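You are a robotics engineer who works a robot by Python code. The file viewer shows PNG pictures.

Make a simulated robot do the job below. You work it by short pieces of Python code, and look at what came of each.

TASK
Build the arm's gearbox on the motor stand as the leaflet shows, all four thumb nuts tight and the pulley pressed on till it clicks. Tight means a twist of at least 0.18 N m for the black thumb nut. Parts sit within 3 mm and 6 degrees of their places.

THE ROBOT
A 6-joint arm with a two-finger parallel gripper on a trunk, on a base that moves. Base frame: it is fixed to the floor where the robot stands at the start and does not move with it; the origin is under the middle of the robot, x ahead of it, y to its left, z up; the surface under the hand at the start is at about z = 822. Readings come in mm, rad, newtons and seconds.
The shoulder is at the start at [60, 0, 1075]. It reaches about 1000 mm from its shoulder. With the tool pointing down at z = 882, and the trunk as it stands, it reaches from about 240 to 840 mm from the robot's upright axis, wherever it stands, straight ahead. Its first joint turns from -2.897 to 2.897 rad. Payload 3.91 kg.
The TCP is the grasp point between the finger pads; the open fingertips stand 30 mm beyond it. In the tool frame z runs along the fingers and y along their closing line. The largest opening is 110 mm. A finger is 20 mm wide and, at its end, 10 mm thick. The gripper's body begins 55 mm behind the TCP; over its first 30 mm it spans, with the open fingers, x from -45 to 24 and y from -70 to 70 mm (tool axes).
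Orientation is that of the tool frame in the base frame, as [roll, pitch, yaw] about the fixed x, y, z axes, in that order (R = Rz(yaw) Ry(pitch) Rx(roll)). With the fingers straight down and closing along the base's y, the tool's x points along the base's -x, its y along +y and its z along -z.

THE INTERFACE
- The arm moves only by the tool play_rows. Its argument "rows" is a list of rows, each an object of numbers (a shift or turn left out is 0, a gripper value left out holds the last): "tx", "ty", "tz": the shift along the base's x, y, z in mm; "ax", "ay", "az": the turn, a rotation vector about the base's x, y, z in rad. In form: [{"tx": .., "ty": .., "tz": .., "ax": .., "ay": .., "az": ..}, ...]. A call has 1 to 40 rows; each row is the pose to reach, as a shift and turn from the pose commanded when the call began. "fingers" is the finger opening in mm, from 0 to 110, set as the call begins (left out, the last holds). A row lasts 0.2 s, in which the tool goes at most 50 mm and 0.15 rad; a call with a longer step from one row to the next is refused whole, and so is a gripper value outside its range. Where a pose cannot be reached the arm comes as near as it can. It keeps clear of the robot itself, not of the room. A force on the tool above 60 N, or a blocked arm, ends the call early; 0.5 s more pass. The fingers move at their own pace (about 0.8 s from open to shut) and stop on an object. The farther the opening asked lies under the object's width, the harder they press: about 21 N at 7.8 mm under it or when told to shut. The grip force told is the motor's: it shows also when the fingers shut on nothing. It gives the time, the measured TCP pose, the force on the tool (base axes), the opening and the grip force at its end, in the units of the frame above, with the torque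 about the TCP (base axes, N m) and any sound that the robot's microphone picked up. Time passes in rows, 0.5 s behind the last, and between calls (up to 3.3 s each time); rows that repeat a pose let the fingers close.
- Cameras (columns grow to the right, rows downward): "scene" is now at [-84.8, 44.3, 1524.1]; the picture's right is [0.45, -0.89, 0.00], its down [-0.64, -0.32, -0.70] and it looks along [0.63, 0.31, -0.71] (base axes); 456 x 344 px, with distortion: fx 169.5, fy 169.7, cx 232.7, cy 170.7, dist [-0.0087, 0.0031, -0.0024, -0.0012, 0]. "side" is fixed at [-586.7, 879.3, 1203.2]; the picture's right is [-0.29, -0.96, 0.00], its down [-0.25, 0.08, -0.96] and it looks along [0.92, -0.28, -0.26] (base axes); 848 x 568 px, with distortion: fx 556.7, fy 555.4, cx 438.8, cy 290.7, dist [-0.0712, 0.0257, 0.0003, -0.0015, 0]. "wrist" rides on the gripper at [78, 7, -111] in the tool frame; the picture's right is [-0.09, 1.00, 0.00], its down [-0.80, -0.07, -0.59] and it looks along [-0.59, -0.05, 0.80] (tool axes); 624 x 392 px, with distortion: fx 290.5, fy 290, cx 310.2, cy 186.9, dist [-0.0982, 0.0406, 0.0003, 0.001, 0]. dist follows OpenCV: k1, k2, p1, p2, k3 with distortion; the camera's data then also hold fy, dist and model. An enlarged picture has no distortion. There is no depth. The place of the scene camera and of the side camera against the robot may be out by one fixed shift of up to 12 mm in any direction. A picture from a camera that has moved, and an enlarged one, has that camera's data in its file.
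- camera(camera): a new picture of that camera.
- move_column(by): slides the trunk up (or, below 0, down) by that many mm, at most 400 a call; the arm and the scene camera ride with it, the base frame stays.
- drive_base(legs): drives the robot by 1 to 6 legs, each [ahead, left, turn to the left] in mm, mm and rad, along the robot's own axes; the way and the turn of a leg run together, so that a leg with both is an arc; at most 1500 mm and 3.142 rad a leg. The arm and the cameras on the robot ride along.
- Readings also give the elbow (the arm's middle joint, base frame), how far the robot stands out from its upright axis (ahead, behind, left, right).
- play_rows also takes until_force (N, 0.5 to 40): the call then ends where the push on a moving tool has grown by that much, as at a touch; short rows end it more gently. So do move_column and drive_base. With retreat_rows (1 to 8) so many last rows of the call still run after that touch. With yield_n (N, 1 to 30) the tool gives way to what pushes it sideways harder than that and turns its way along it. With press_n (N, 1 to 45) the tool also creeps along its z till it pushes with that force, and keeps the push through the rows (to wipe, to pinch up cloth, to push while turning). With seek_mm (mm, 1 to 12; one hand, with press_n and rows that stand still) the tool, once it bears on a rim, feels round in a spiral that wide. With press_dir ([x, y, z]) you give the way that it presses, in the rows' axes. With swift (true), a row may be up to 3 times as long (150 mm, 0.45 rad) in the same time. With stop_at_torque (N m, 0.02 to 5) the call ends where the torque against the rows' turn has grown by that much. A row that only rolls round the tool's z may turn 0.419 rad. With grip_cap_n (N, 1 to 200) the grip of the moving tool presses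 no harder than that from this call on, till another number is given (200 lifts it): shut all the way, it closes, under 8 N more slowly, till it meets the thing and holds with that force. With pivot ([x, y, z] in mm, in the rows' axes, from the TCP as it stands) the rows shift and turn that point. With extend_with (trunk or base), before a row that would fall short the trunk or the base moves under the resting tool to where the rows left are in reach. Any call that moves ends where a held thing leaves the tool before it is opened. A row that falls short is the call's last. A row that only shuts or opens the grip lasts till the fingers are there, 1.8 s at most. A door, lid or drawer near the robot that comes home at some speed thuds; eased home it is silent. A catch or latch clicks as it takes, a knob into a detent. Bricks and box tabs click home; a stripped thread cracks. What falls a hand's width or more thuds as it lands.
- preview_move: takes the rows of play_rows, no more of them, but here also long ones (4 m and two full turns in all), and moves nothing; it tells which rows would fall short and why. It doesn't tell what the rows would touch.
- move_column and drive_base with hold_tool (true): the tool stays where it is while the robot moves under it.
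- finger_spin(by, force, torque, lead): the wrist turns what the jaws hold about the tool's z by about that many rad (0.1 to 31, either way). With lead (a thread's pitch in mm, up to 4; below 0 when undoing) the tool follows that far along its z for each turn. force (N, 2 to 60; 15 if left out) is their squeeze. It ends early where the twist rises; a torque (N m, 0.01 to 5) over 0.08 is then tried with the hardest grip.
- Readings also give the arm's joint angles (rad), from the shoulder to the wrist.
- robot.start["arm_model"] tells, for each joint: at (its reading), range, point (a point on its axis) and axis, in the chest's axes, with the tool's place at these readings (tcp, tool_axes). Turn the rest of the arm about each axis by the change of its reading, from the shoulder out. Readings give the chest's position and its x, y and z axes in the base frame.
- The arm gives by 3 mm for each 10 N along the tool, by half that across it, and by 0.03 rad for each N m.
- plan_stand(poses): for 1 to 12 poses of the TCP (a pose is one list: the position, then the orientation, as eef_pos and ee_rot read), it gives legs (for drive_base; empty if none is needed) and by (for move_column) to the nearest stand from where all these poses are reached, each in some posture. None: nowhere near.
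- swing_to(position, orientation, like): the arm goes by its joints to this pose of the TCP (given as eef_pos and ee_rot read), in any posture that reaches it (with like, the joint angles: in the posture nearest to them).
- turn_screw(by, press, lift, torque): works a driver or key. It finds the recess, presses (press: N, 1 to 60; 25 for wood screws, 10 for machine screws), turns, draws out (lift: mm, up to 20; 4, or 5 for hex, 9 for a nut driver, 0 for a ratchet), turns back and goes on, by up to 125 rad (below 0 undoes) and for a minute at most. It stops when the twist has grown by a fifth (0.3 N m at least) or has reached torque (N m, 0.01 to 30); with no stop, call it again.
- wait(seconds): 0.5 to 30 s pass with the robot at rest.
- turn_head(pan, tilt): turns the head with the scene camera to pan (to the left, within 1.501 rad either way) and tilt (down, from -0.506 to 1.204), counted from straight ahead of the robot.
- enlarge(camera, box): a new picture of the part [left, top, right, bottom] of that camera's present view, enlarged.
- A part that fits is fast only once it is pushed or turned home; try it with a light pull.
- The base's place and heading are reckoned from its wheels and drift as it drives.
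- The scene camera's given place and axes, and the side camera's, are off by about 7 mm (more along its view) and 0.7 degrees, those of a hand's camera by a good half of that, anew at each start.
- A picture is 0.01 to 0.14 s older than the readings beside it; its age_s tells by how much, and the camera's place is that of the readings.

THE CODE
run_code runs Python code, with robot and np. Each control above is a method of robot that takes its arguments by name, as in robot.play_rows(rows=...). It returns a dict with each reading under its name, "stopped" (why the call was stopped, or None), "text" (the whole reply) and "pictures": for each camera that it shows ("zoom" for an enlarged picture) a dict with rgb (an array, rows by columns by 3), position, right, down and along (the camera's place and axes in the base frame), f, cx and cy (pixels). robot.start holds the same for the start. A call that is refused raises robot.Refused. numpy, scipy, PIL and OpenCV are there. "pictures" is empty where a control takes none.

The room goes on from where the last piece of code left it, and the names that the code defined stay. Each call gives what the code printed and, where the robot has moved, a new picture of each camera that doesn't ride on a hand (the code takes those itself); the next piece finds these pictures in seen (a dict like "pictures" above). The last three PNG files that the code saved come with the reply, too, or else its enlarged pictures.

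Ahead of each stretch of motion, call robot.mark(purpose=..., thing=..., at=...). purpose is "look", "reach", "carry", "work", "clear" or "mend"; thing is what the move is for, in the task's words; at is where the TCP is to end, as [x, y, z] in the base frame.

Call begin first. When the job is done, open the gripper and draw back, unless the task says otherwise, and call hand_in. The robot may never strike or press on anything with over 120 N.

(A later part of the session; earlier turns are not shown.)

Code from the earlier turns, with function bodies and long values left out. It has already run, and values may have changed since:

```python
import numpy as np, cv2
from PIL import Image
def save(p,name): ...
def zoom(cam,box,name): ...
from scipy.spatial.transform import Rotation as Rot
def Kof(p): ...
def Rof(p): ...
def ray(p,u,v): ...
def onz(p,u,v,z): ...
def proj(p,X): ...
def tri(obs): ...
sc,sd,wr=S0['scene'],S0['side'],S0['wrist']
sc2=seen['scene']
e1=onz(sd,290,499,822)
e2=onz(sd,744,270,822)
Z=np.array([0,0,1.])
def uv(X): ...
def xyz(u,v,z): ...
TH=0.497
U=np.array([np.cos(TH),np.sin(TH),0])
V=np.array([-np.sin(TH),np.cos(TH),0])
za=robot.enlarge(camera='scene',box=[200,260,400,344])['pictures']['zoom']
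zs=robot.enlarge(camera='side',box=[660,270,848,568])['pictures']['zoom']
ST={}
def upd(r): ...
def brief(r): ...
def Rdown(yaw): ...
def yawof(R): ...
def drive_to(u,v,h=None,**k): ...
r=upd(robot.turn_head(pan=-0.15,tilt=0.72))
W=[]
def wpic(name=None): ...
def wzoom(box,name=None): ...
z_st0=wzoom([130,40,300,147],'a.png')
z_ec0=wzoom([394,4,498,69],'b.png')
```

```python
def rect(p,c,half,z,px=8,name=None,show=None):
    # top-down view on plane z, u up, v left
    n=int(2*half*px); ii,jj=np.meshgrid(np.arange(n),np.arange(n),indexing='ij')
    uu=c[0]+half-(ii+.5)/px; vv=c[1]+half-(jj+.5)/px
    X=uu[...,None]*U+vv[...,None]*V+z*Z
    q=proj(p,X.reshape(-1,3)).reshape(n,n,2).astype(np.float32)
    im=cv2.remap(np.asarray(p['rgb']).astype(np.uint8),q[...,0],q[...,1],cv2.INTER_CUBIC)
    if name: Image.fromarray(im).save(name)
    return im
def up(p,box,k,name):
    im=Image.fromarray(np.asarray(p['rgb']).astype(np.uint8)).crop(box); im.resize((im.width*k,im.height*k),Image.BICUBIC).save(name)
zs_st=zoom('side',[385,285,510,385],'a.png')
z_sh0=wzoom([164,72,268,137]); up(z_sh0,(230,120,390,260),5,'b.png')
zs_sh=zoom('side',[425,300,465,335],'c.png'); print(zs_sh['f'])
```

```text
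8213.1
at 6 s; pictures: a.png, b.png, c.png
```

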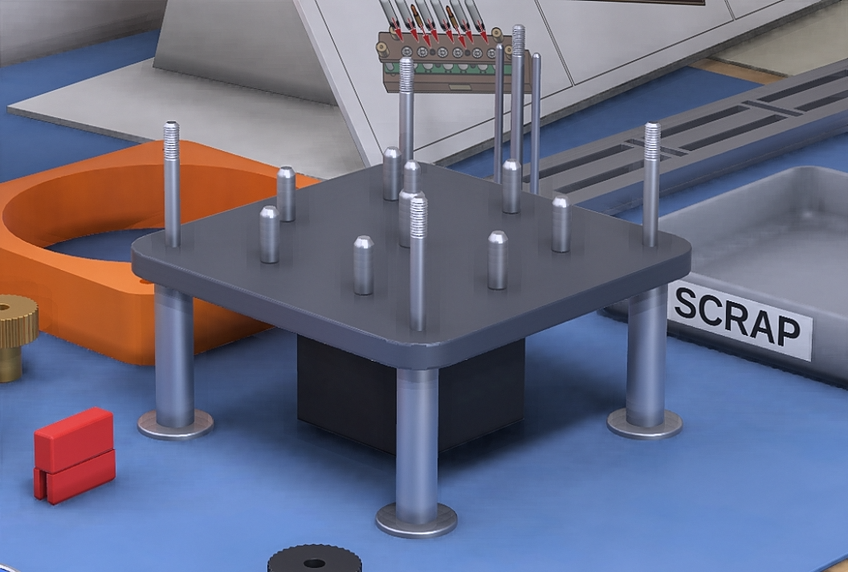

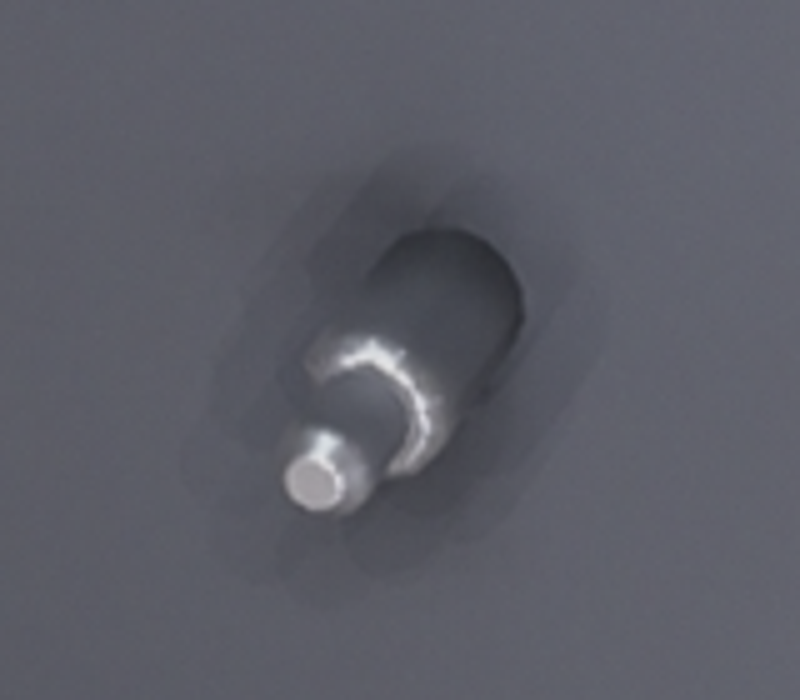

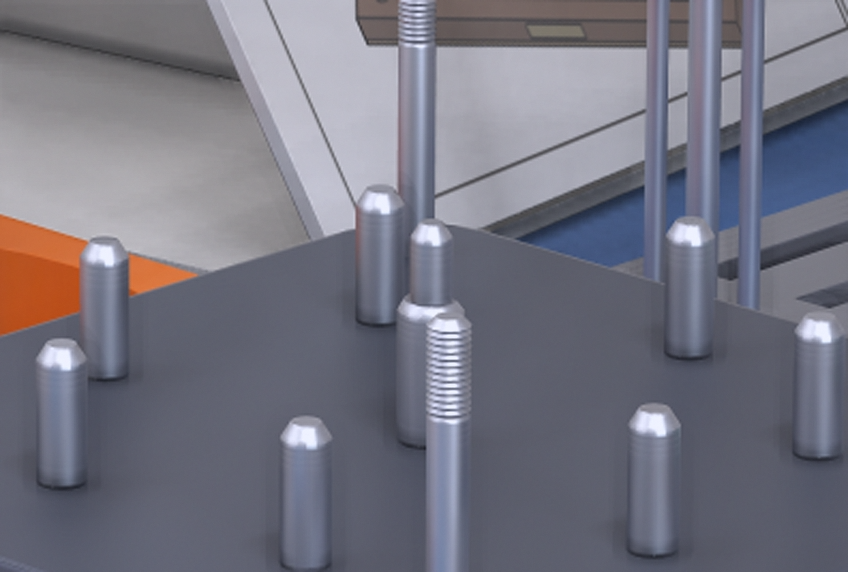

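```python
from scipy.optimize import least_squares
pairs={'sFR':((135,144),(653,124)),'sFL':((395,120),(418,196)),'sBL':((450,360),(171,123)),'sBR':((226,379),(406,59)),
'p0':((226,162),(561,198)),'p1':((311,132),(498,232)),'p2':((399,186),(364,237)),'p3':((420,275),(269,207)),'p4':((367,332),(286,168)),'p5':((280,320),(392,148)),'p6':((217,248),(512,160)),'sh':((311,248),(411,162))}
P={}
for k,(a,b) in pairs.items():
    X,e=tri([(z_st0,*a),(zs_st,*b)]); P[k]=uv(X); print(k,uv(X),e)
c=np.mean([P['p%d'%i] for i in range(7)],0); print(c)
for i in range(7):
    d=P['p%d'%i]-c; print(np.hypot(*d[:2]),np.degrees(np.arctan2(d[1],d[0])))
for k in ['sFR','sFL','sBL','sBR']:
    d=P[k]-c; print(np.hypot(*d[:2]),np.degrees(np.arctan2(d[1],d[0])))
# heights from the side view
def zat(p,u,v,XY):
    o,d=ray(p,u,v); t=((XY[:2]-o[:2])@d[:2])/(d[:2]@d[:2]); return (o+t*d)[2]
XY=xyz(*P['sFL'])
print('stud top',zat(zs_st,418,196,XY),'plate',zat(zs_st,418,329,XY),'foot',zat(zs_st,417,521,XY))
XY=xyz(*P['p2']); print('pin top',zat(zs_st,364,237,XY),'plate',zat(zs_st,364,292,XY))
XY=xyz(*P['sh']); print('shaft top',zat(zs_sh,431,222,XY),'shoulder',zat(zs_sh,431,305,XY),'plate',zat(zs_sh,431,440,XY))
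print('mm/px',np.linalg.norm(XY-zs_sh['position'])/zs_sh['f'])
zs_e=zoom('side',[245,415,320,465],'a.png')
up(z_ec0,(240,130,380,255),6,'b.png')
```

```text
sFR [479.34 344.71 926.73] [1.49, 1.49]
sFL [478.68 445.76 927.72] [2.63, 2.63]
sBL [578.56 447.18 927.41] [3.28, 3.28]
sBR [579.44 346.78 927.38] [2.03, 2.03]
p0 [494.4  367.78 905.31] [2.17, 2.17]
p1 [485.5  405.46 905.8 ] [2.28, 2.28]
p2 [509.39 435.77 905.76] [2.83, 2.83]
p3 [547.87 436.43 905.84] [3.15, 3.15]
p4 [572.18 406.67 905.78] [2.64, 2.64]
p5 [563.23 369.45 906.07] [2.33, 2.33]
p6 [528.6  352.29 906.07] [1.86, 1.86]
sh [528.93 396.12 915.18] [2.66, 2.66]
[528.74 396.26 905.8 ]
44.60930324460093 -140.32166048099853
44.203736703978386 167.99464925565948
43.985829889868235 116.09541594273645
44.48953310196537 64.53208575017726
44.6668482221219 13.47158206747759
43.68877884894729 -37.86236019451491
43.972094108804406 -90.18549457042826
71.40295339671057 -133.7739285832665
70.39681396005692 135.32495201969704
71.23878946652941 45.62331065215956
70.8460956645248 -44.30135381152712
stud top 927.6642061559672 plate 888.3524231792785 foot 829.9374060181082
pin top 905.8072015183093 plate 888.9886771608788
shaft top 915.5293791260385 shoulder 905.4326554947593 plate 888.8889498686145
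mm/px 0.11583986598315255
at 6 s; pictures: a.png, b.png
```

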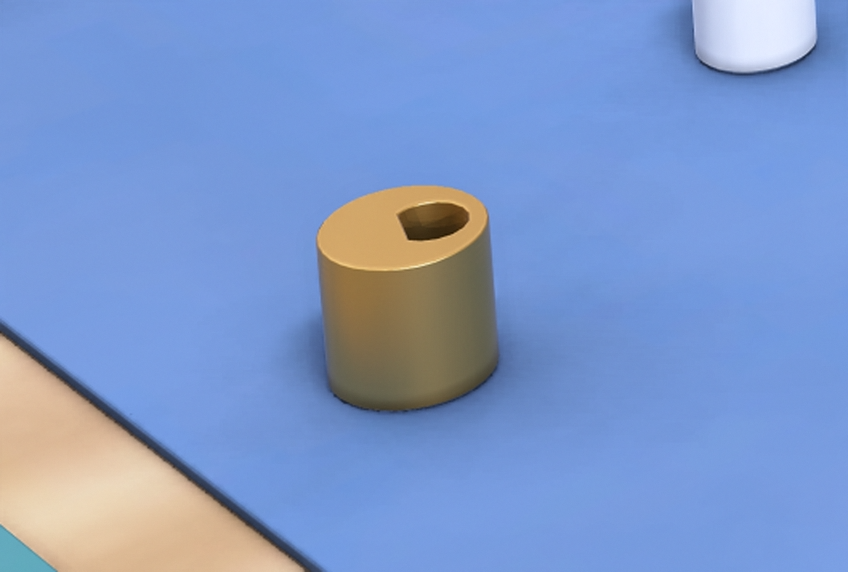

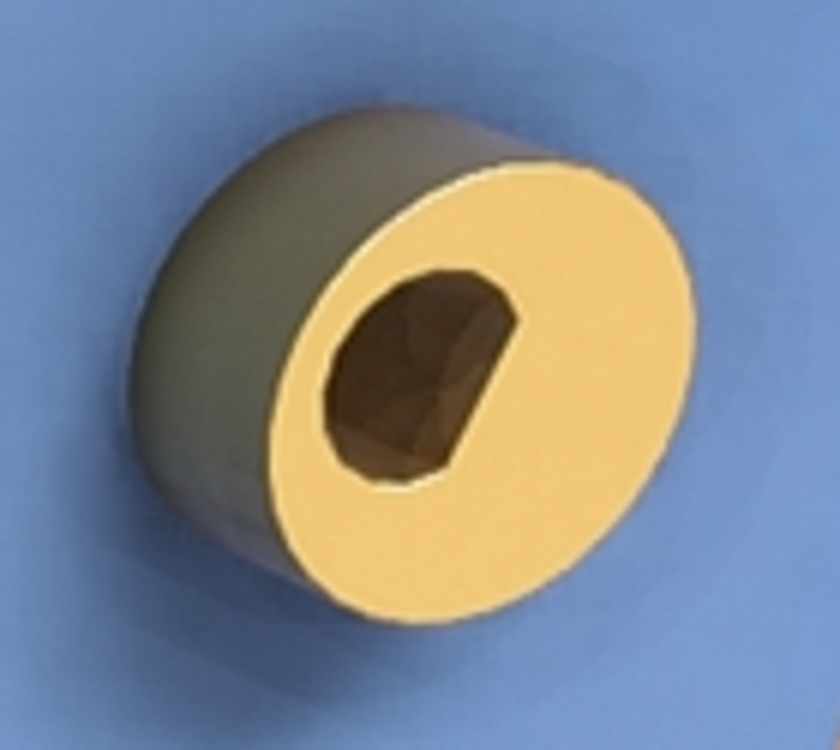

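```python
def upx(x,y,box,k): return (box[0]+(x+.5)/k-.5, box[1]+(y+.5)/k-.5)
b=(240,130)
A,e=tri([(z_ec0,*upx(517,320,b,6)),(zs_e,397,214)]); B,e2_=tri([(z_ec0,*upx(448,467,b,6)),(zs_e,409,240)])
print(uv(A),e,uv(B),e2_)
A,e=tri([(z_ec0,*upx(448,467,b,6)),(zs_e,397,214)]); B,e2_=tri([(z_ec0,*upx(517,320,b,6)),(zs_e,409,240)])
print(uv(A),e,uv(B),e2_)
for zz in [842]:
    c=uv(onz(z_ec0,*upx(482,392,b,6),zz)); print(c)
    a_=uv(onz(z_ec0,*upx(517,320,b,6),zz)); b_=uv(onz(z_ec0,*upx(448,467,b,6),zz)); d=b_-a_; print(a_,b_,np.degrees(np.arctan2(d[1],d[0])),np.linalg.norm(d))
    rect(z_ec0,c,15,zz,24,'a.png')
c=uv(onz(zs_e,403,228,842)); print(c); rect(zs_e,c,15,842,24,'b.png')
XY=xyz(*c); print(zat(zs_e,403,228,XY),zat(zs_e,413,368,XY))
rect(z_sh0,uv(onz(z_sh0,*upx(365,410,(230,120),5),899)),10,899,36,'c.png');
```

```text
[469.51 748.8  848.83] [6.56, 6.56] [474.6  747.24 843.66] [4.29, 4.29]
[474.89 747.11 846.34] [5.44, 5.44] [469.2  748.94 846.18] [5.42, 5.42]
[469.03 745.15 842.  ]
[466.24 746.09 842.  ] [471.97 744.28 842.  ] -17.462014180006577 6.016683652701586
[485.47 746.43 842.  ]
842.0 824.1279394984135
at 6 s; pictures: a.png, b.png, c.png
```

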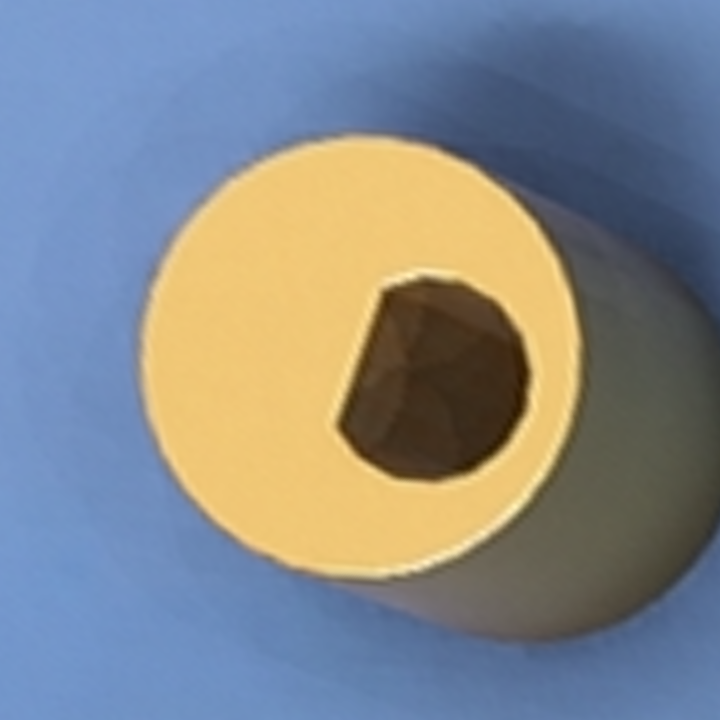

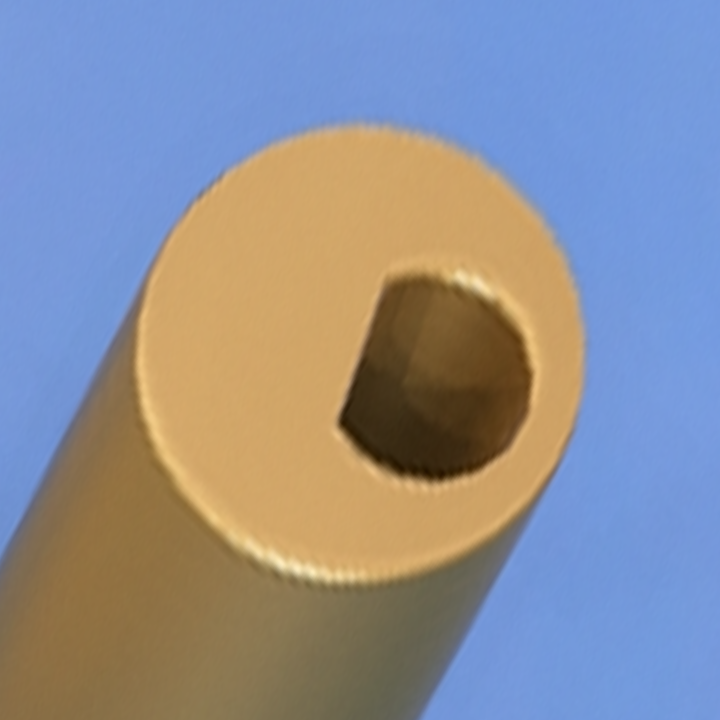

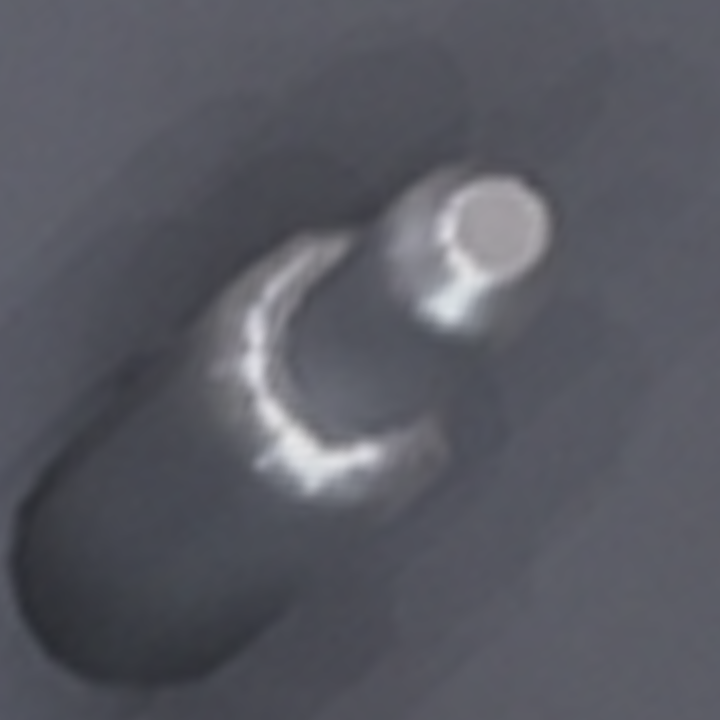

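```python
from scipy.interpolate import CubicSpline
from scipy.spatial.transform import Slerp
def mkrows(wps,vmax=42.,wmax=0.135,corner=35.,nmin=2,p0=None,R0=None,yaw0=None):
    """wps: list of (uvz, yaw[, tiltRot]) in bench frame; smooth path with rounded corners, eased ends"""
    p0=uv(ST['p']) if p0 is None else p0; R0=ST['R'] if R0 is None else R0
    y0=yawof(R0) if yaw0 is None else yaw0
    t0=Rot.from_matrix(R0@Rdown(y0).T).as_rotvec()
    Q=[np.r_[p0,y0,t0]]
    for w in wps:
        Q.append(np.r_[np.array(w[0],float),Q[-1][3] if w[1] is None else w[1],w[2] if len(w)>2 else np.zeros(3)])
    Q=np.array(Q); pts=[Q[0]]
    for i in range(1,len(Q)-1):
        a,b,c=Q[i-1],Q[i],Q[i+1]; la=np.linalg.norm((b-a)[:3]); lc=np.linalg.norm((c-b)[:3])
        fa=min(corner/max(la,1e-6),.45); fc=min(corner/max(lc,1e-6),.45)
        s=b+(a-b)*fa; e=b+(c-b)*fc
        pts+= [(1-t)**2*s+2*t*(1-t)*b+t*t*e for t in np.linspace(0,1,13)]
    pts.append(Q[-1]); pts=np.array(pts)
    d=np.diff(pts,axis=0); cost=np.maximum(np.linalg.norm(d[:,:3],axis=1)/vmax,np.sqrt(d[:,3]**2+(d[:,4:]**2).sum(1))/wmax)+1e-9
    s=np.r_[0,np.cumsum(cost)]; L=s[-1]
    n=max(nmin,int(np.ceil(L+min(2.0,1.2*np.sqrt(L)+.5))))
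    wts=np.minimum(1,np.minimum((np.arange(n)+1)/3.,(n-np.arange(n))/3.)); 
    while wts.max()/wts.sum()*L>1.02: 
        n+=1; wts=np.minimum(1,np.minimum((np.arange(n)+1)/3.,(n-np.arange(n))/3.))
    ss=np.cumsum(wts)/wts.sum()*L
    q=np.array([np.interp(ss,s,pts[:,k]) for k in range(7)]).T
    rows=[]
    for x in q:
        dp=xyz(*(x[:3]-p0)); R=Rot.from_rotvec(x[4:]).as_matrix()@Rdown(x[3]); rv=Rot.from_matrix(R@R0.T).as_rotvec()
        rows.append(dict(zip(['tx','ty','tz','ax','ay','az'],[round(float(t),5) for t in np.r_[dp,rv]])))
    return rows
def go(wps,fingers=None,vmax=42.,corner=35.,check=True,hold=0,nmin=2,wmax=0.135,yaw0=None,**k):
    rows=mkrows(wps,vmax=vmax,corner=corner,nmin=nmin,wmax=wmax,yaw0=yaw0); rows+= [rows[-1]]*hold
    assert len(rows)<=40,len(rows)
    if check:
        t=robot.preview_move(rows=rows)['text']
        if 'short' in t and not t.lower().startswith(('no ','all ','every')): print('PREVIEW:',t); raise RuntimeError('preview')
    if fingers is not None: k['fingers']=float(fingers)
    r=upd(robot.play_rows(rows=rows,**k)); brief(r); return r
rows=mkrows([((470,745,935),np.radians(162))]); print(len(rows)); print(robot.preview_move(rows=rows))
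```

```text
23
{'stopped': None, 'text': 'every row is in reach', 'every row is in reach': '', 'pictures': {}}
at 6 s; pictures: scene, side
```

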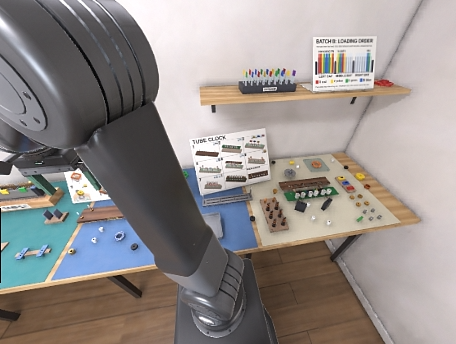

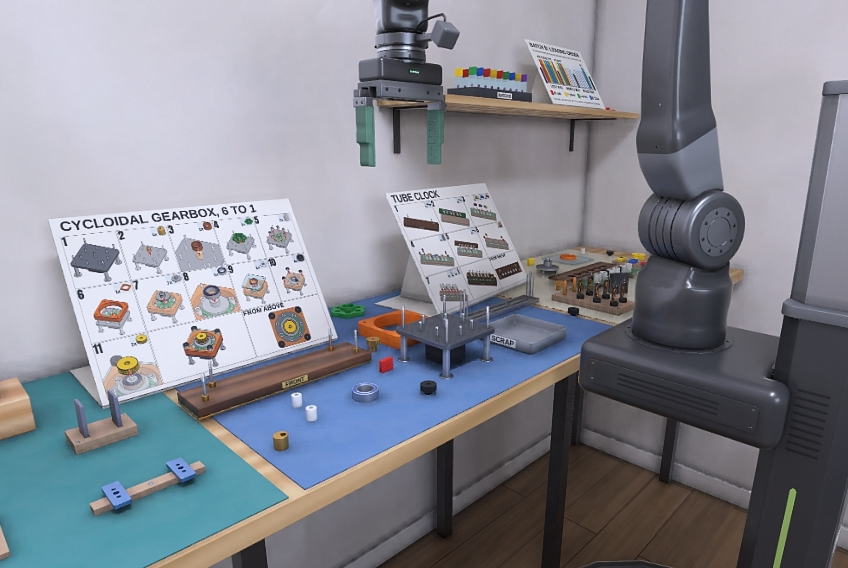

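```python
def wat(X,name=None,bw=104):
    """6x wrist zoom about bench point X (uvz)"""
    p=robot.camera(camera='wrist')['pictures']['wrist']; q=proj(p,xyz(*X))[0]; bh=bw*392/624
    l=np.clip(q[0]-bw/2,0,624-bw); t=np.clip(q[1]-bh/2,0,392-bh)
    return wzoom([l,t,l+bw,t+bh],name)
V0={}
V0['stA']=wzoom([150,50,254,115]); V0['stB']=wzoom([170,95,274,160]); V0['ecc']=z_ec0
V0['w']=wzoom([345,45,449,110]); V0['brg']=wzoom([265,20,369,85])
V0['fL']=wzoom([140,125,244,190],'b.png'); V0['fR']=wzoom([385,110,489,175],'c.png')
robot.mark(purpose='reach',thing='eccentric (brass cam)',at=xyz(470,745,857).tolist())
r=go([((470,745,935),np.radians(162))],fingers=44)
print(r['joint angles'],r['chest position'],r['chest axes'])
p=wpic('a.png')
```

```text
t 11.1 uvz [468.44 744.07 933.5 ] yaw 2.8276 tilt [-0.004, -0.0001] F [-0.9, 0.9, -0.6] T [0.01, 0.02, 0.0] w 44.0 gf 0.1 stop None
    ["joints allow a turn about the tool's z of: [4.538, -1.396]"]
[-1.237, 0.979, 0.0, 1.091, 0.003, 1.068, -1.578] [52.0, 224.6, 1075.2] [[0.8717, 0.49, -0.0003], [-0.49, 0.8717, -0.0021], [-0.0008, 0.002, 1.0]]
at 11 s; pictures: scene, side, b.png, c.png, a.png
```

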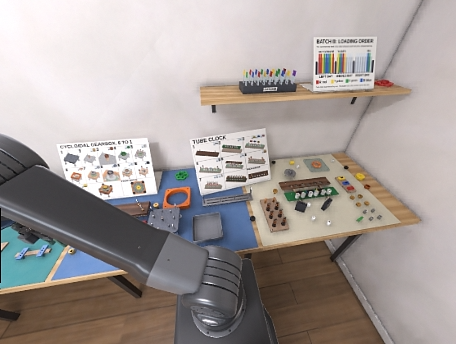

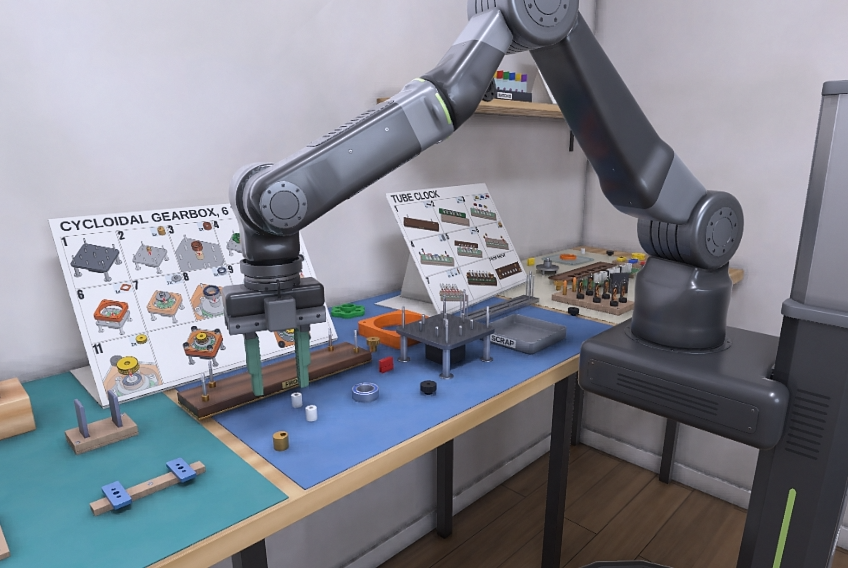

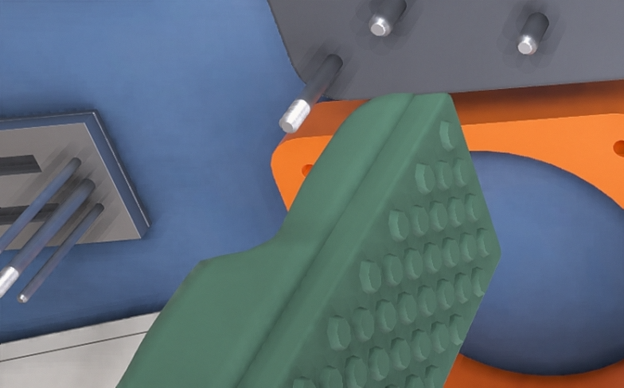

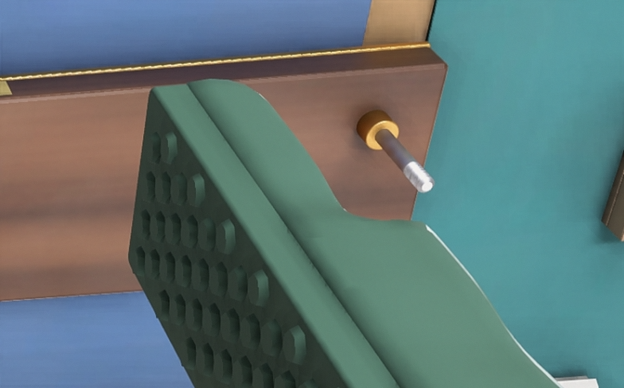

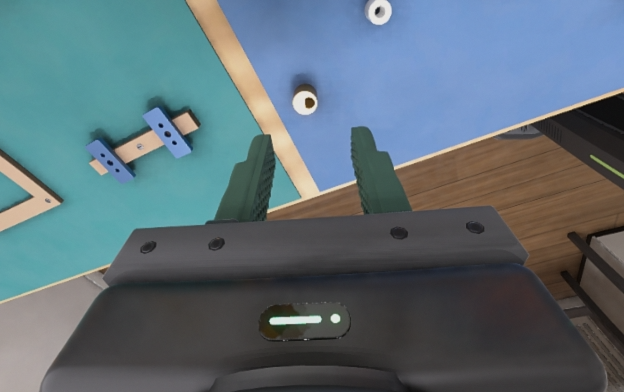

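```python
V1={}
V1['ecc']=wzoom([253,68,357,133],'a.png'); V1['w']=wzoom([326,0,430,65]); 
V1['fL']=wzoom([215,115,319,180],'b.png'); V1['fR']=wzoom([315,110,419,175],'c.png')
V1['side']=zoom('side',[225,330,345,460],'d.png')
Image.fromarray(np.vstack([np.hstack([V1['ecc']['rgb'],V1['w']['rgb']]),np.hstack([V1['fL']['rgb'],V1['fR']['rgb']])])).save('e.png')
Image.fromarray(np.vstack([np.hstack([V0['w']['rgb'],V0['brg']['rgb']]),np.hstack([V0['stA']['rgb'],V0['stB']['rgb']])])).save('f.png')
```

```text
at 11 s; pictures: d.png, e.png, f.png
```

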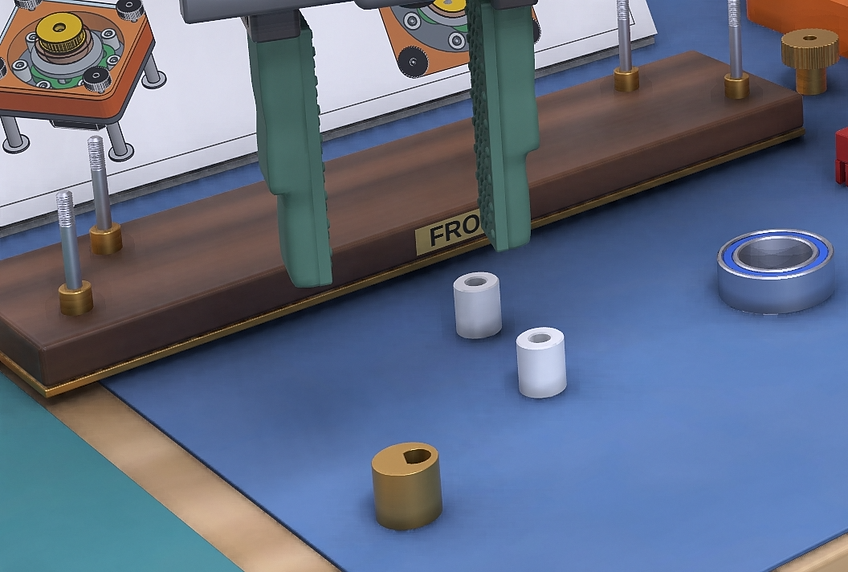

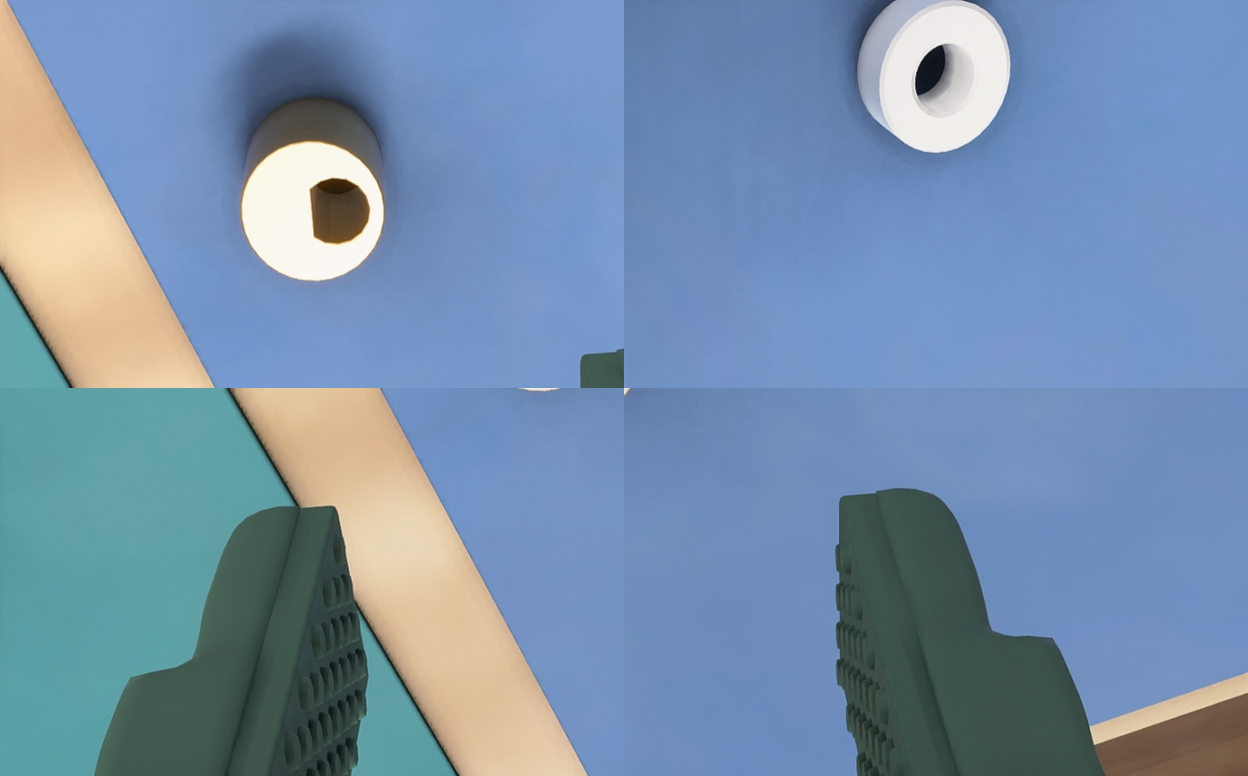

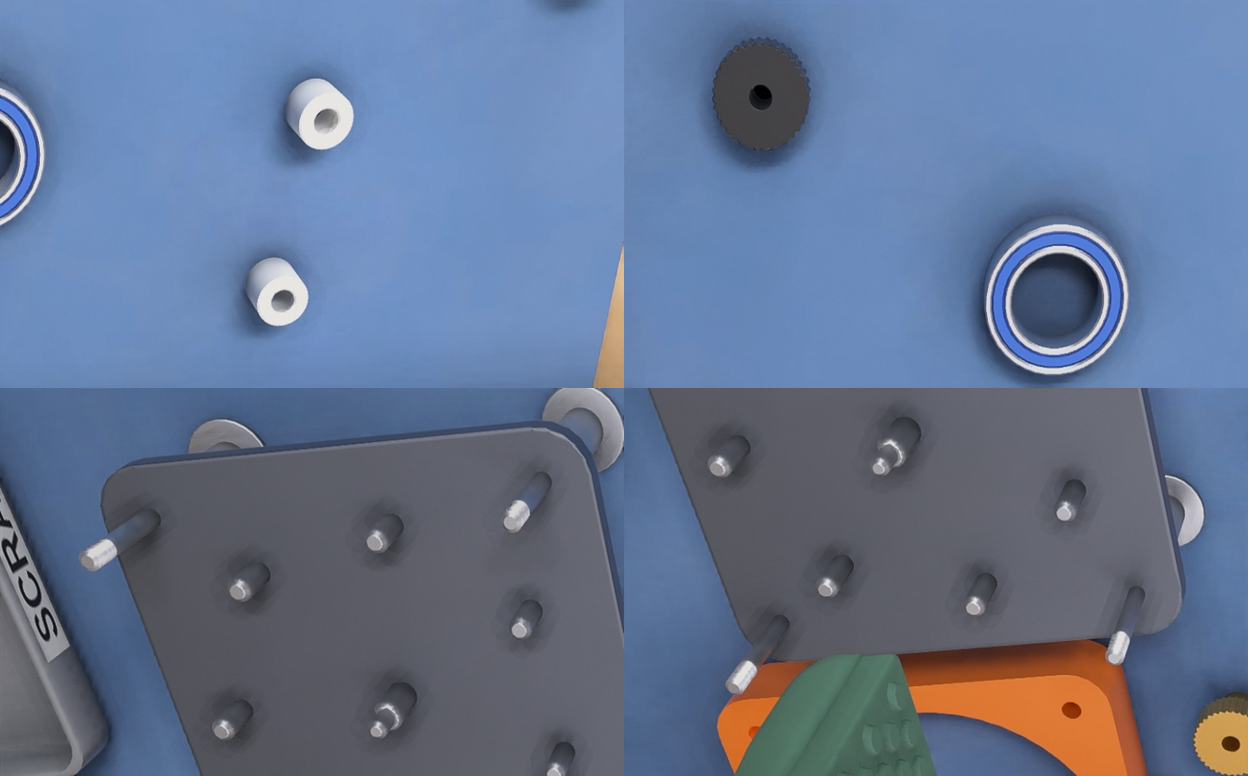

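```python
from scipy.ndimage import map_coordinates, gaussian_filter
# nominal camera-in-tool
Rs=[];ts=[]
for p in [V0['stA'],V1['ecc']]:
    Rs.append(p['tR'].T@Rof(p)); ts.append(p['tR'].T@(p['position']-p['tp']))
print(ts, Rot.from_matrix(Rs[0].T@Rs[1]).as_rotvec()*1000)
RC0=Rot.from_matrix(np.array(Rs)).mean().as_matrix(); tC0=np.mean(ts,0)
CAL=np.zeros(6)
def toolof(p):
    R=Rof(p)@RC0.T; return np.array(p['position'])-R@tC0, R
def cal(p,c=None):
    c=CAL if c is None else c
    if 'tp' not in p or p.get('cal'): return p
    t,R=toolof(p); Rc=R@Rot.from_rotvec(c[3:]).as_matrix()@RC0
    q=dict(p); q.update(position=t+R@(tC0+c[:3]),right=Rc[:,0],down=Rc[:,1],along=Rc[:,2],cal=True,T=t,TR=R); return q
def circ(p,c,r,z,band=1.0,arc=(0,360),sign=0,n=90,fixr=None,ax=None,name=None,it=2,sig=1.0,tol=0.12):
    """fit a level circle's edge near centre c (uv), radius r at height z; returns centre uvz, r, rms, inliers"""
    im=np.asarray(p['rgb']).astype(float); im=np.stack([gaussian_filter(im[...,k],sig) for k in range(3)],-1)
    c=np.array(c[:2],float); arcs=[arc] if np.isscalar(arc[0]) else arc
    a=np.radians(np.concatenate([np.linspace(x,y,max(4,int(n*(y-x)/360)),endpoint=False) for x,y in arcs]))
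    for k in range(it):
        b=band if k==0 else min(band,0.45); s=np.linspace(-b,b,61)
        uu=c[0]+np.cos(a)[:,None]*(r+s); vv=c[1]+np.sin(a)[:,None]*(r+s)
        q=proj(p,(uu[...,None]*U+vv[...,None]*V+z*Z).reshape(-1,3)).reshape(len(a),-1,2)
        val=np.stack([map_coordinates(im[...,j],[q[...,1],q[...,0]],order=1,mode='nearest') for j in range(3)],-1)
        g=np.gradient(val,axis=1); g=np.linalg.norm(g,axis=-1) if sign==0 else sign*g.mean(-1)
        g=gaussian_filter(g,(0,1.)); i=g.argmax(1); ok=(i>0)&(i<60)&(g.max(1)>0.15*np.median(g.max(1)))
        ins=(q[np.arange(len(a)),i,0]>1)&(q[np.arange(len(a)),i,1]>1)&(q[np.arange(len(a)),i,0]<im.shape[1]-2)&(q[np.arange(len(a)),i,1]<im.shape[0]-2); ok&=ins
        pu=uu[np.arange(len(a)),i][ok]; pv=vv[np.arange(len(a)),i][ok]
        f=lambda x: np.hypot(pu-x[0],pv-x[1])-(x[2] if fixr is None else fixr)
        x=least_squares(f,[*c,r],loss='cauchy',f_scale=tol).x; c=x[:2]; r=x[2] if fixr is None else fixr
    e=f(x); inl=np.abs(e)<2.5*tol
    out=dict(c=np.r_[c,z],r=r,rms=float(np.sqrt(np.mean(e[inl]**2))) if inl.any() else 9,inl=float(inl.sum()/len(a)),px=proj(p,xyz(*c,z))[0])
    if name: draw(p,[(out['c'],r)],name)
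    return out
def draw(p,circles=(),name=None,pts=(),k=2,lines=()):
    im=cv2.resize(np.asarray(p['rgb']).astype(np.uint8),None,fx=k,fy=k,interpolation=cv2.INTER_CUBIC)
    a=np.linspace(0,2*np.pi,48,endpoint=False)
    for c,r in circles:
        q=proj(p,(c[0]+r*np.cos(a))[:,None]*U+(c[1]+r*np.sin(a))[:,None]*V+c[2]*Z)
        for x,y in q:
            if abs(x)<1e4 and abs(y)<1e4: cv2.circle(im,(int(round(((x+.5)*k-.5)*16)),int(round(((y+.5)*k-.5)*16))),16,(255,0,60),-1,cv2.LINE_AA,4)
    for X in pts:
        x,y=proj(p,xyz(*X))[0]
        if abs(x)<1e4 and abs(y)<1e4: cv2.drawMarker(im,(int(round((x+.5)*k-.5)),int(round((y+.5)*k-.5))),(255,0,0),cv2.MARKER_CROSS,9,1)
    for A,B in lines:
        q=(proj(p,[xyz(*A),xyz(*B)])+.5)*k-.5; cv2.line(im,tuple(int(round(t*16)) for t in q[0]),tuple(int(round(t*16)) for t in q[1]),(0,255,0),1,cv2.LINE_AA,4)
    if name: Image.fromarray(im).save(name)
    return im
def cfit(p,px,r,z,**k):
    p=cal(p); o=circ(p,uv(onz(p,*px,z)),r,z,**k); print({k:np.round(v,2) for k,v in o.items()}); return o
OB={}  # name -> list of (pic,px)
o0=cfit(V0['ecc'],(320,195),9.2,841); o1=cfit(V1['ecc'],(313,211),9.2,841); OB['ecc']=[(V0['ecc'],o0['px']),(V1['ecc'],o1['px'])]
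o0=cfit(V0['w'],(326,121),3.3,838,band=.7); o1=cfit(V1['w'],(319,80),3.3,838,band=.5); OB['w2']=[(V0['w'],o0['px']),(V1['w'],o1['px'])]
FO=[(V0['fL'],(450,93),1,-1),(V0['fL'],(501,257),-1,-1),(V0['fR'],(149,88),1,1),(V0['fR'],(128,262),-1,1),(V1['fL'],(336,118),1,-1),(V1['fR'],(215,108),1,1)]
for p,px,sx,sy in FO:
    q=cal(p); o,d=ray(q,*px); o=q['TR'].T@(o-q['T']); d=q['TR'].T@d; print(o+d*(30-o[2])/d[2],p['w']/2)
for k in OB: print(k,[ (uv(x) if i==0 else x) for i,x in enumerate(tri([(cal(p),*px) for p,px in OB[k]]))])
```

```text
[array([  79.41,    5.87, -111.11]), array([  79.99,    8.21, -112.63])] [ 1.84 -0.82 -0.87]
{'c': array([469.31, 745.52, 841.  ]), 'r': np.float64(9.18), 'rms': np.float64(0.07), 'inl': np.float64(1.0), 'px': array([319.62, 195.39])}
{'c': array([474.33, 744.87, 841.  ]), 'r': np.float64(8.88), 'rms': np.float64(0.03), 'inl': np.float64(1.0), 'px': array([312.14, 212.46])}
{'c': array([507.08, 677.79, 838.  ]), 'r': np.float64(3.24), 'rms': np.float64(0.1), 'inl': np.float64(0.96), 'px': array([325.64, 120.69])}
{'c': array([510.24, 677.69, 838.  ]), 'r': np.float64(3.29), 'rms': np.float64(0.02), 'inl': np.float64(0.76), 'px': array([320.02,  78.13])}
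[ 12.62 -51.76  30.  ] 55.05
[ -5.94 -51.88  30.  ] 55.05
[12.73 54.1  30.  ] 55.05
[-5.64 54.19 30.  ] 55.05
[ 12.64 -20.44  30.  ] 22.0
[12.8  22.76 30.  ] 22.0
ecc [array([471.13, 747.33, 833.6 ]), [1.38, 1.38]]
w2 [array([508.82, 677.94, 834.55]), [1.19, 1.19]]
at 11 s; pictures: none, as the robot has not moved
```

```python
r=robot.camera(camera='wrist'); print(r['text'],r.keys()); p=r['pictures']['wrist']; print(p['position'],V1['ecc']['position'],W[-5]['position'])
r=upd(robot.wait(seconds=0.5)); print(r['text'])
p=robot.camera(camera='wrist')['pictures']['wrist']
print(ST['R'].T@(p['position']-ST['p']), Rot.from_matrix(ST['R'].T@Rof(p)).as_rotvec()*1000)
p=robot.start['pictures']['wrist']; R=Rot.from_euler('xyz',robot.start['ee_rot']).as_matrix(); print(R.T@(p['position']-robot.start['eef_pos']), Rot.from_matrix(R.T@Rof(p)).as_rotvec()*1000)
p=V0['stA']; print(p['tR'].T@(p['position']-p['tp']), Rot.from_matrix(p['tR'].T@Rof(p)).as_rotvec()*1000)
```

```text
taken dict_keys(['stopped', 'text', 'taken', 'pictures'])
[ 137.6  883.9 1045.8] [ 137.6  883.9 1045.8] [ 137.6  883.9 1045.8]
time: 11.6
eef_pos: [57.1, 877.5, 933.6]
ee_rot: [-3.141, 0.004, 0.183]
wrist_force: [1.2, 0.5, 0.6]
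mean force: [0.1, -0.24, 0.04]
torque: [0.01, 0.02, 0.02]
width: 44.0
finger_force: 0.1
joint angles: [-1.237, 0.979, 0.0, 1.091, 0.003, 1.068, -1.578]
elbow: [47.4, 574.8, 1357.4]
trunk travel left (down, up): [-490.0, 50.0]
robot x, y, heading: [56.1, 221.4, 0.509]
stands out: [424.0, 280.0, 642.0, 280.0]
chest position: [52.0, 224.7, 1075.2]
chest axes: [[0.8717, 0.49, -0.0003], [-0.49, 0.8717, -0.0022], [-0.0008, 0.0021, 1.0]]
head pan, tilt: [-0.148, 0.723]
[  79.99    8.21 -112.53] [-478.59 -524.83 1597.7 ]
[  77.89    6.86 -112.6 ] [-480.3  -528.63 1597.93]
[  79.41    5.87 -111.11] [-480.76 -525.74 1597.6 ]
at 12 s; pictures: scene, side
```

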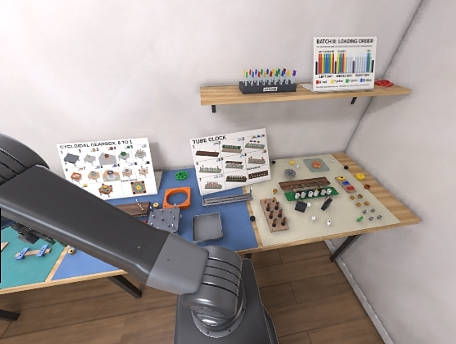

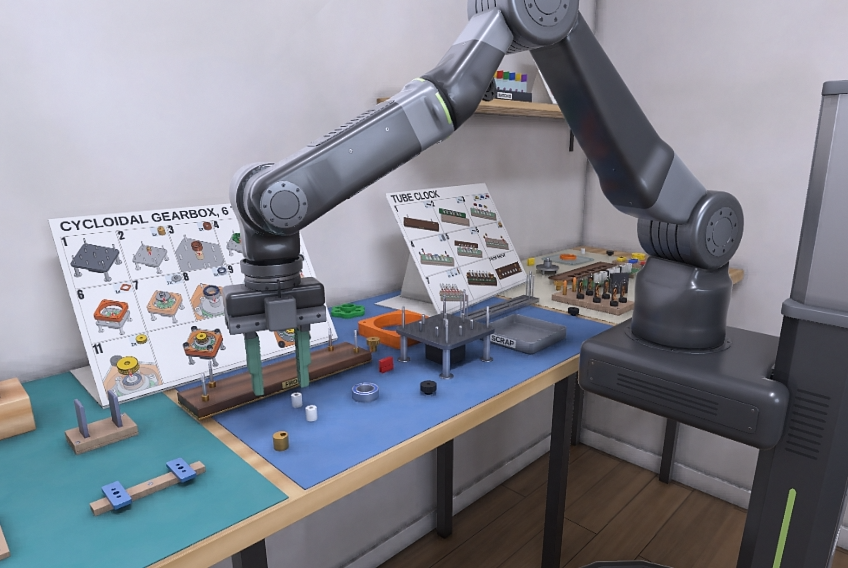

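```python
RC0=Rot.from_rotvec(np.array([-479.9,-526.4,1597.7])/1000).as_matrix(); tC0=np.array([78.3,7.,-111.5])
def fitcal():
    keys=list(OB)
    def f(x):
        c=x[:6]; xa,yo,zt=x[6:9]; res=list(c[:3]/4)+list(c[3:]/0.005)+[(xa-9.7)/.3,(yo-.7)/.4,(zt-29.9)/.3]
        for p,px,sx,sy in FO:
            q=cal(p,c); X=q['T']+q['TR']@np.array([sx*xa,sy*(p['w']/2+yo),zt]); res+=list((proj(q,X)[0]-px)/(1.5 if sx>0 else 4))
        for i,k in enumerate(keys):
            X=x[9+3*i:12+3*i]
            for p,px in OB[k]:
                q=cal(p,c); D=np.linalg.norm(X-q['position']); res+=list((proj(q,X)[0]-px)*D/q['f']/0.8)
        return np.array(res)
    x0=np.r_[np.zeros(6),9.7,.7,29.9,np.concatenate([tri([(p,*px) for p,px in OB[k]])[0] for k in keys])]
    s=least_squares(f,x0,x_scale='jac'); x=s.x
    print('cal',x[:3],x[3:6]*1000,'finger',x[6:9]); print([ (k,uv(x[9+3*i:12+3*i])) for i,k in enumerate(keys)]); print(s.fun)
    print('sd',np.sqrt(np.diag(np.linalg.inv(s.jac.T@s.jac)))[:6]*[1,1,1,1e3,1e3,1e3])
    return x
x=fitcal(); CAL=x[:6]
for p,px in OB['ecc']:
    for zz in (840,841): cfit(p,px,9.3,zz)
print(uv(cal(V1['ecc'])['T']),uv(cal(V0['ecc'])['T']))
```

```text
cal [ 2.95  0.36 -6.98] [ 5.16 -7.29  3.61] finger [ 9.69  0.64 29.94]
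[('ecc', array([472.34, 747.29, 837.65])), ('w2', array([510.32, 677.11, 837.51]))]
[ 0.74  0.09 -1.74  1.03 -1.46  0.72 -0.03 -0.16  0.13 -0.19 -0.    0.38 -0.52  0.84 -0.34  0.1  -0.04  0.09 -0.2  -0.73  0.53 -0.08  0.02 -0.07  0.08 -0.44
  0.41 -0.23  0.48]
sd [0.7  0.49 0.63 2.44 3.57 1.85]
{'c': array([471.9 , 746.35, 840.  ]), 'r': np.float64(9.32), 'rms': np.float64(0.08), 'inl': np.float64(1.0), 'px': array([319.62, 195.37])}
{'c': array([471.72, 745.93, 841.  ]), 'r': np.float64(9.3), 'rms': np.float64(0.08), 'inl': np.float64(1.0), 'px': array([319.62, 195.37])}
{'c': array([473.17, 746.81, 840.  ]), 'r': np.float64(9.26), 'rms': np.float64(0.04), 'inl': np.float64(1.0), 'px': array([312.13, 212.46])}
{'c': array([473.51, 746.64, 841.  ]), 'r': np.float64(9.22), 'rms': np.float64(0.04), 'inl': np.float64(1.0), 'px': array([312.13, 212.47])}
[469.85 742.31 934.48] [ 466.74  540.33 1198.52]
at 12 s; pictures: none, as the robot has not moved
```

```python
LOG=[]
def sync():
    p=robot.camera(camera='wrist')['pictures']['wrist']; p['tp']=ST['p'].copy(); p['tR']=ST['R'].copy(); p['w']=ST['w']
    t,R=toolof(p); ST['rp']=np.array(ST['r']['eef_pos']); ST['p']=t; ST['R']=R; ST['pic']=p; return p
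def brief(r):
    sync()
    print('t',r['time'],'uvz',uv(ST['p']),'(read',uv(r['eef_pos']),') yaw',round(yawof(ST['R']),4),'tilt',np.round(uv(ST['R'][:,2])[:2],4).tolist(),'F',uv(r['wrist_force']),'T',uv(r['torque']),'w',r['width'],'gf',r['finger_force'],'stop',r['stopped'])
    ex=[l for l in r['text'].split('\n') if not any(l.startswith(k) for k in ['time:','eef_pos','ee_rot','wrist_force','torque:','width','finger_force','joint angles','elbow','trunk travel','robot x','stands out','chest','head pan','joints allow'])]
    if ex: print('   ',ex)
sync(); print(uv(ST['p']),yawof(ST['R']))
r=go([((472.9,746.9,890),np.radians(162)),((472.9,746.9,856.5),np.radians(162))],vmax=25)
V2={}; V2['ecc']=wat((472.9,746.9,835),'a.png')
V2['side']=zoom('side',[225,370,345,460],'b.png')
```

```text
[469.99 742.34 934.48] 2.8279499041759113
t 13.3 uvz [471.34 746.7  858.08] (read [472.69 746.66 856.  ] ) yaw 2.8282 tilt [-0.0023, 0.0003] F [ 0.73  0.29 -0.8 ] T [-0.04 -0.    0.  ] w 44.0 gf 0.1 stop None
at 13 s; pictures: scene, side, a.png, b.png
```

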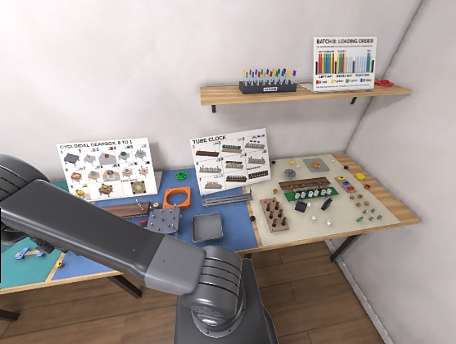

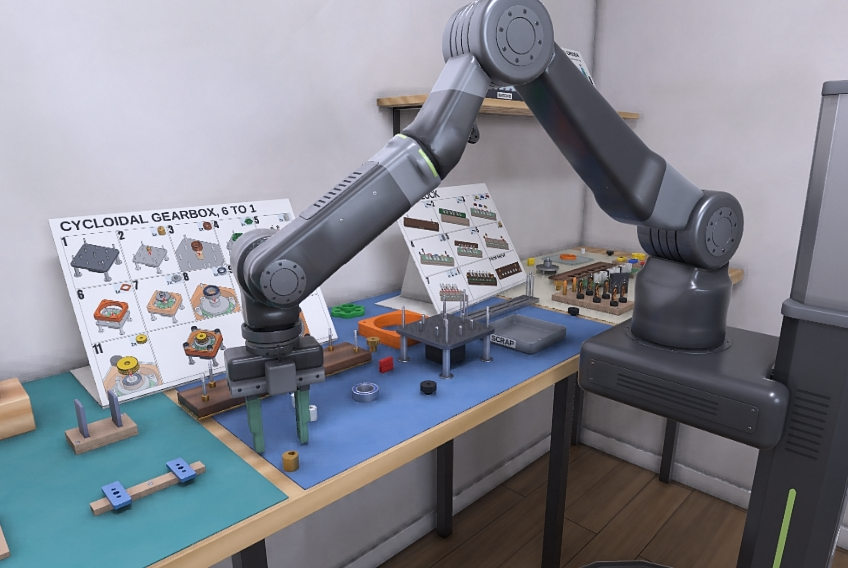

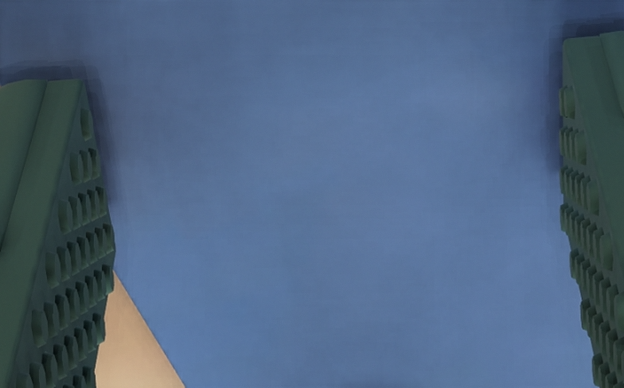

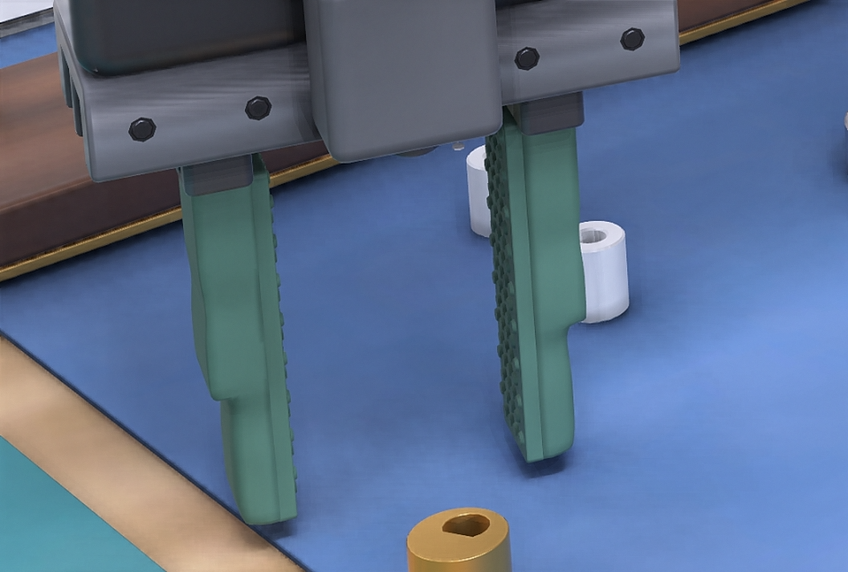

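```python
print(ST['r']['text'])
p=wpic('a.png'); z=zoom('side',[230,400,350,490],'b.png')
print(uv(onz(seen['side'],291,455,842)))
```

```text
time: 13.3
eef_pos: [59.5, 881.7, 856.0]
ee_rot: [-3.141, 0.004, 0.183]
wrist_force: [0.5, 0.6, -0.8]
torque: [-0.03, -0.02, 0.0]
width: 44.0
finger_force: 0.1
joint angles: [-1.236, 1.107, 0.0, 1.084, 0.003, 0.949, -1.58]
elbow: [42.8, 609.7, 1314.8]
joints allow a turn about the tool's z of: [4.538, -1.396]
trunk travel left (down, up): [-490.0, 50.0]
robot x, y, heading: [56.1, 221.4, 0.509]
stands out: [426.0, 280.0, 648.0, 280.0]
chest position: [52.0, 224.8, 1075.2]
chest axes: [[0.8717, 0.49, -0.0004], [-0.49, 0.8717, -0.0023], [-0.0008, 0.0022, 1.0]]
head pan, tilt: [-0.148, 0.723]
[435.02 761.78 842.  ]
at 13 s; pictures: a.png, b.png
```

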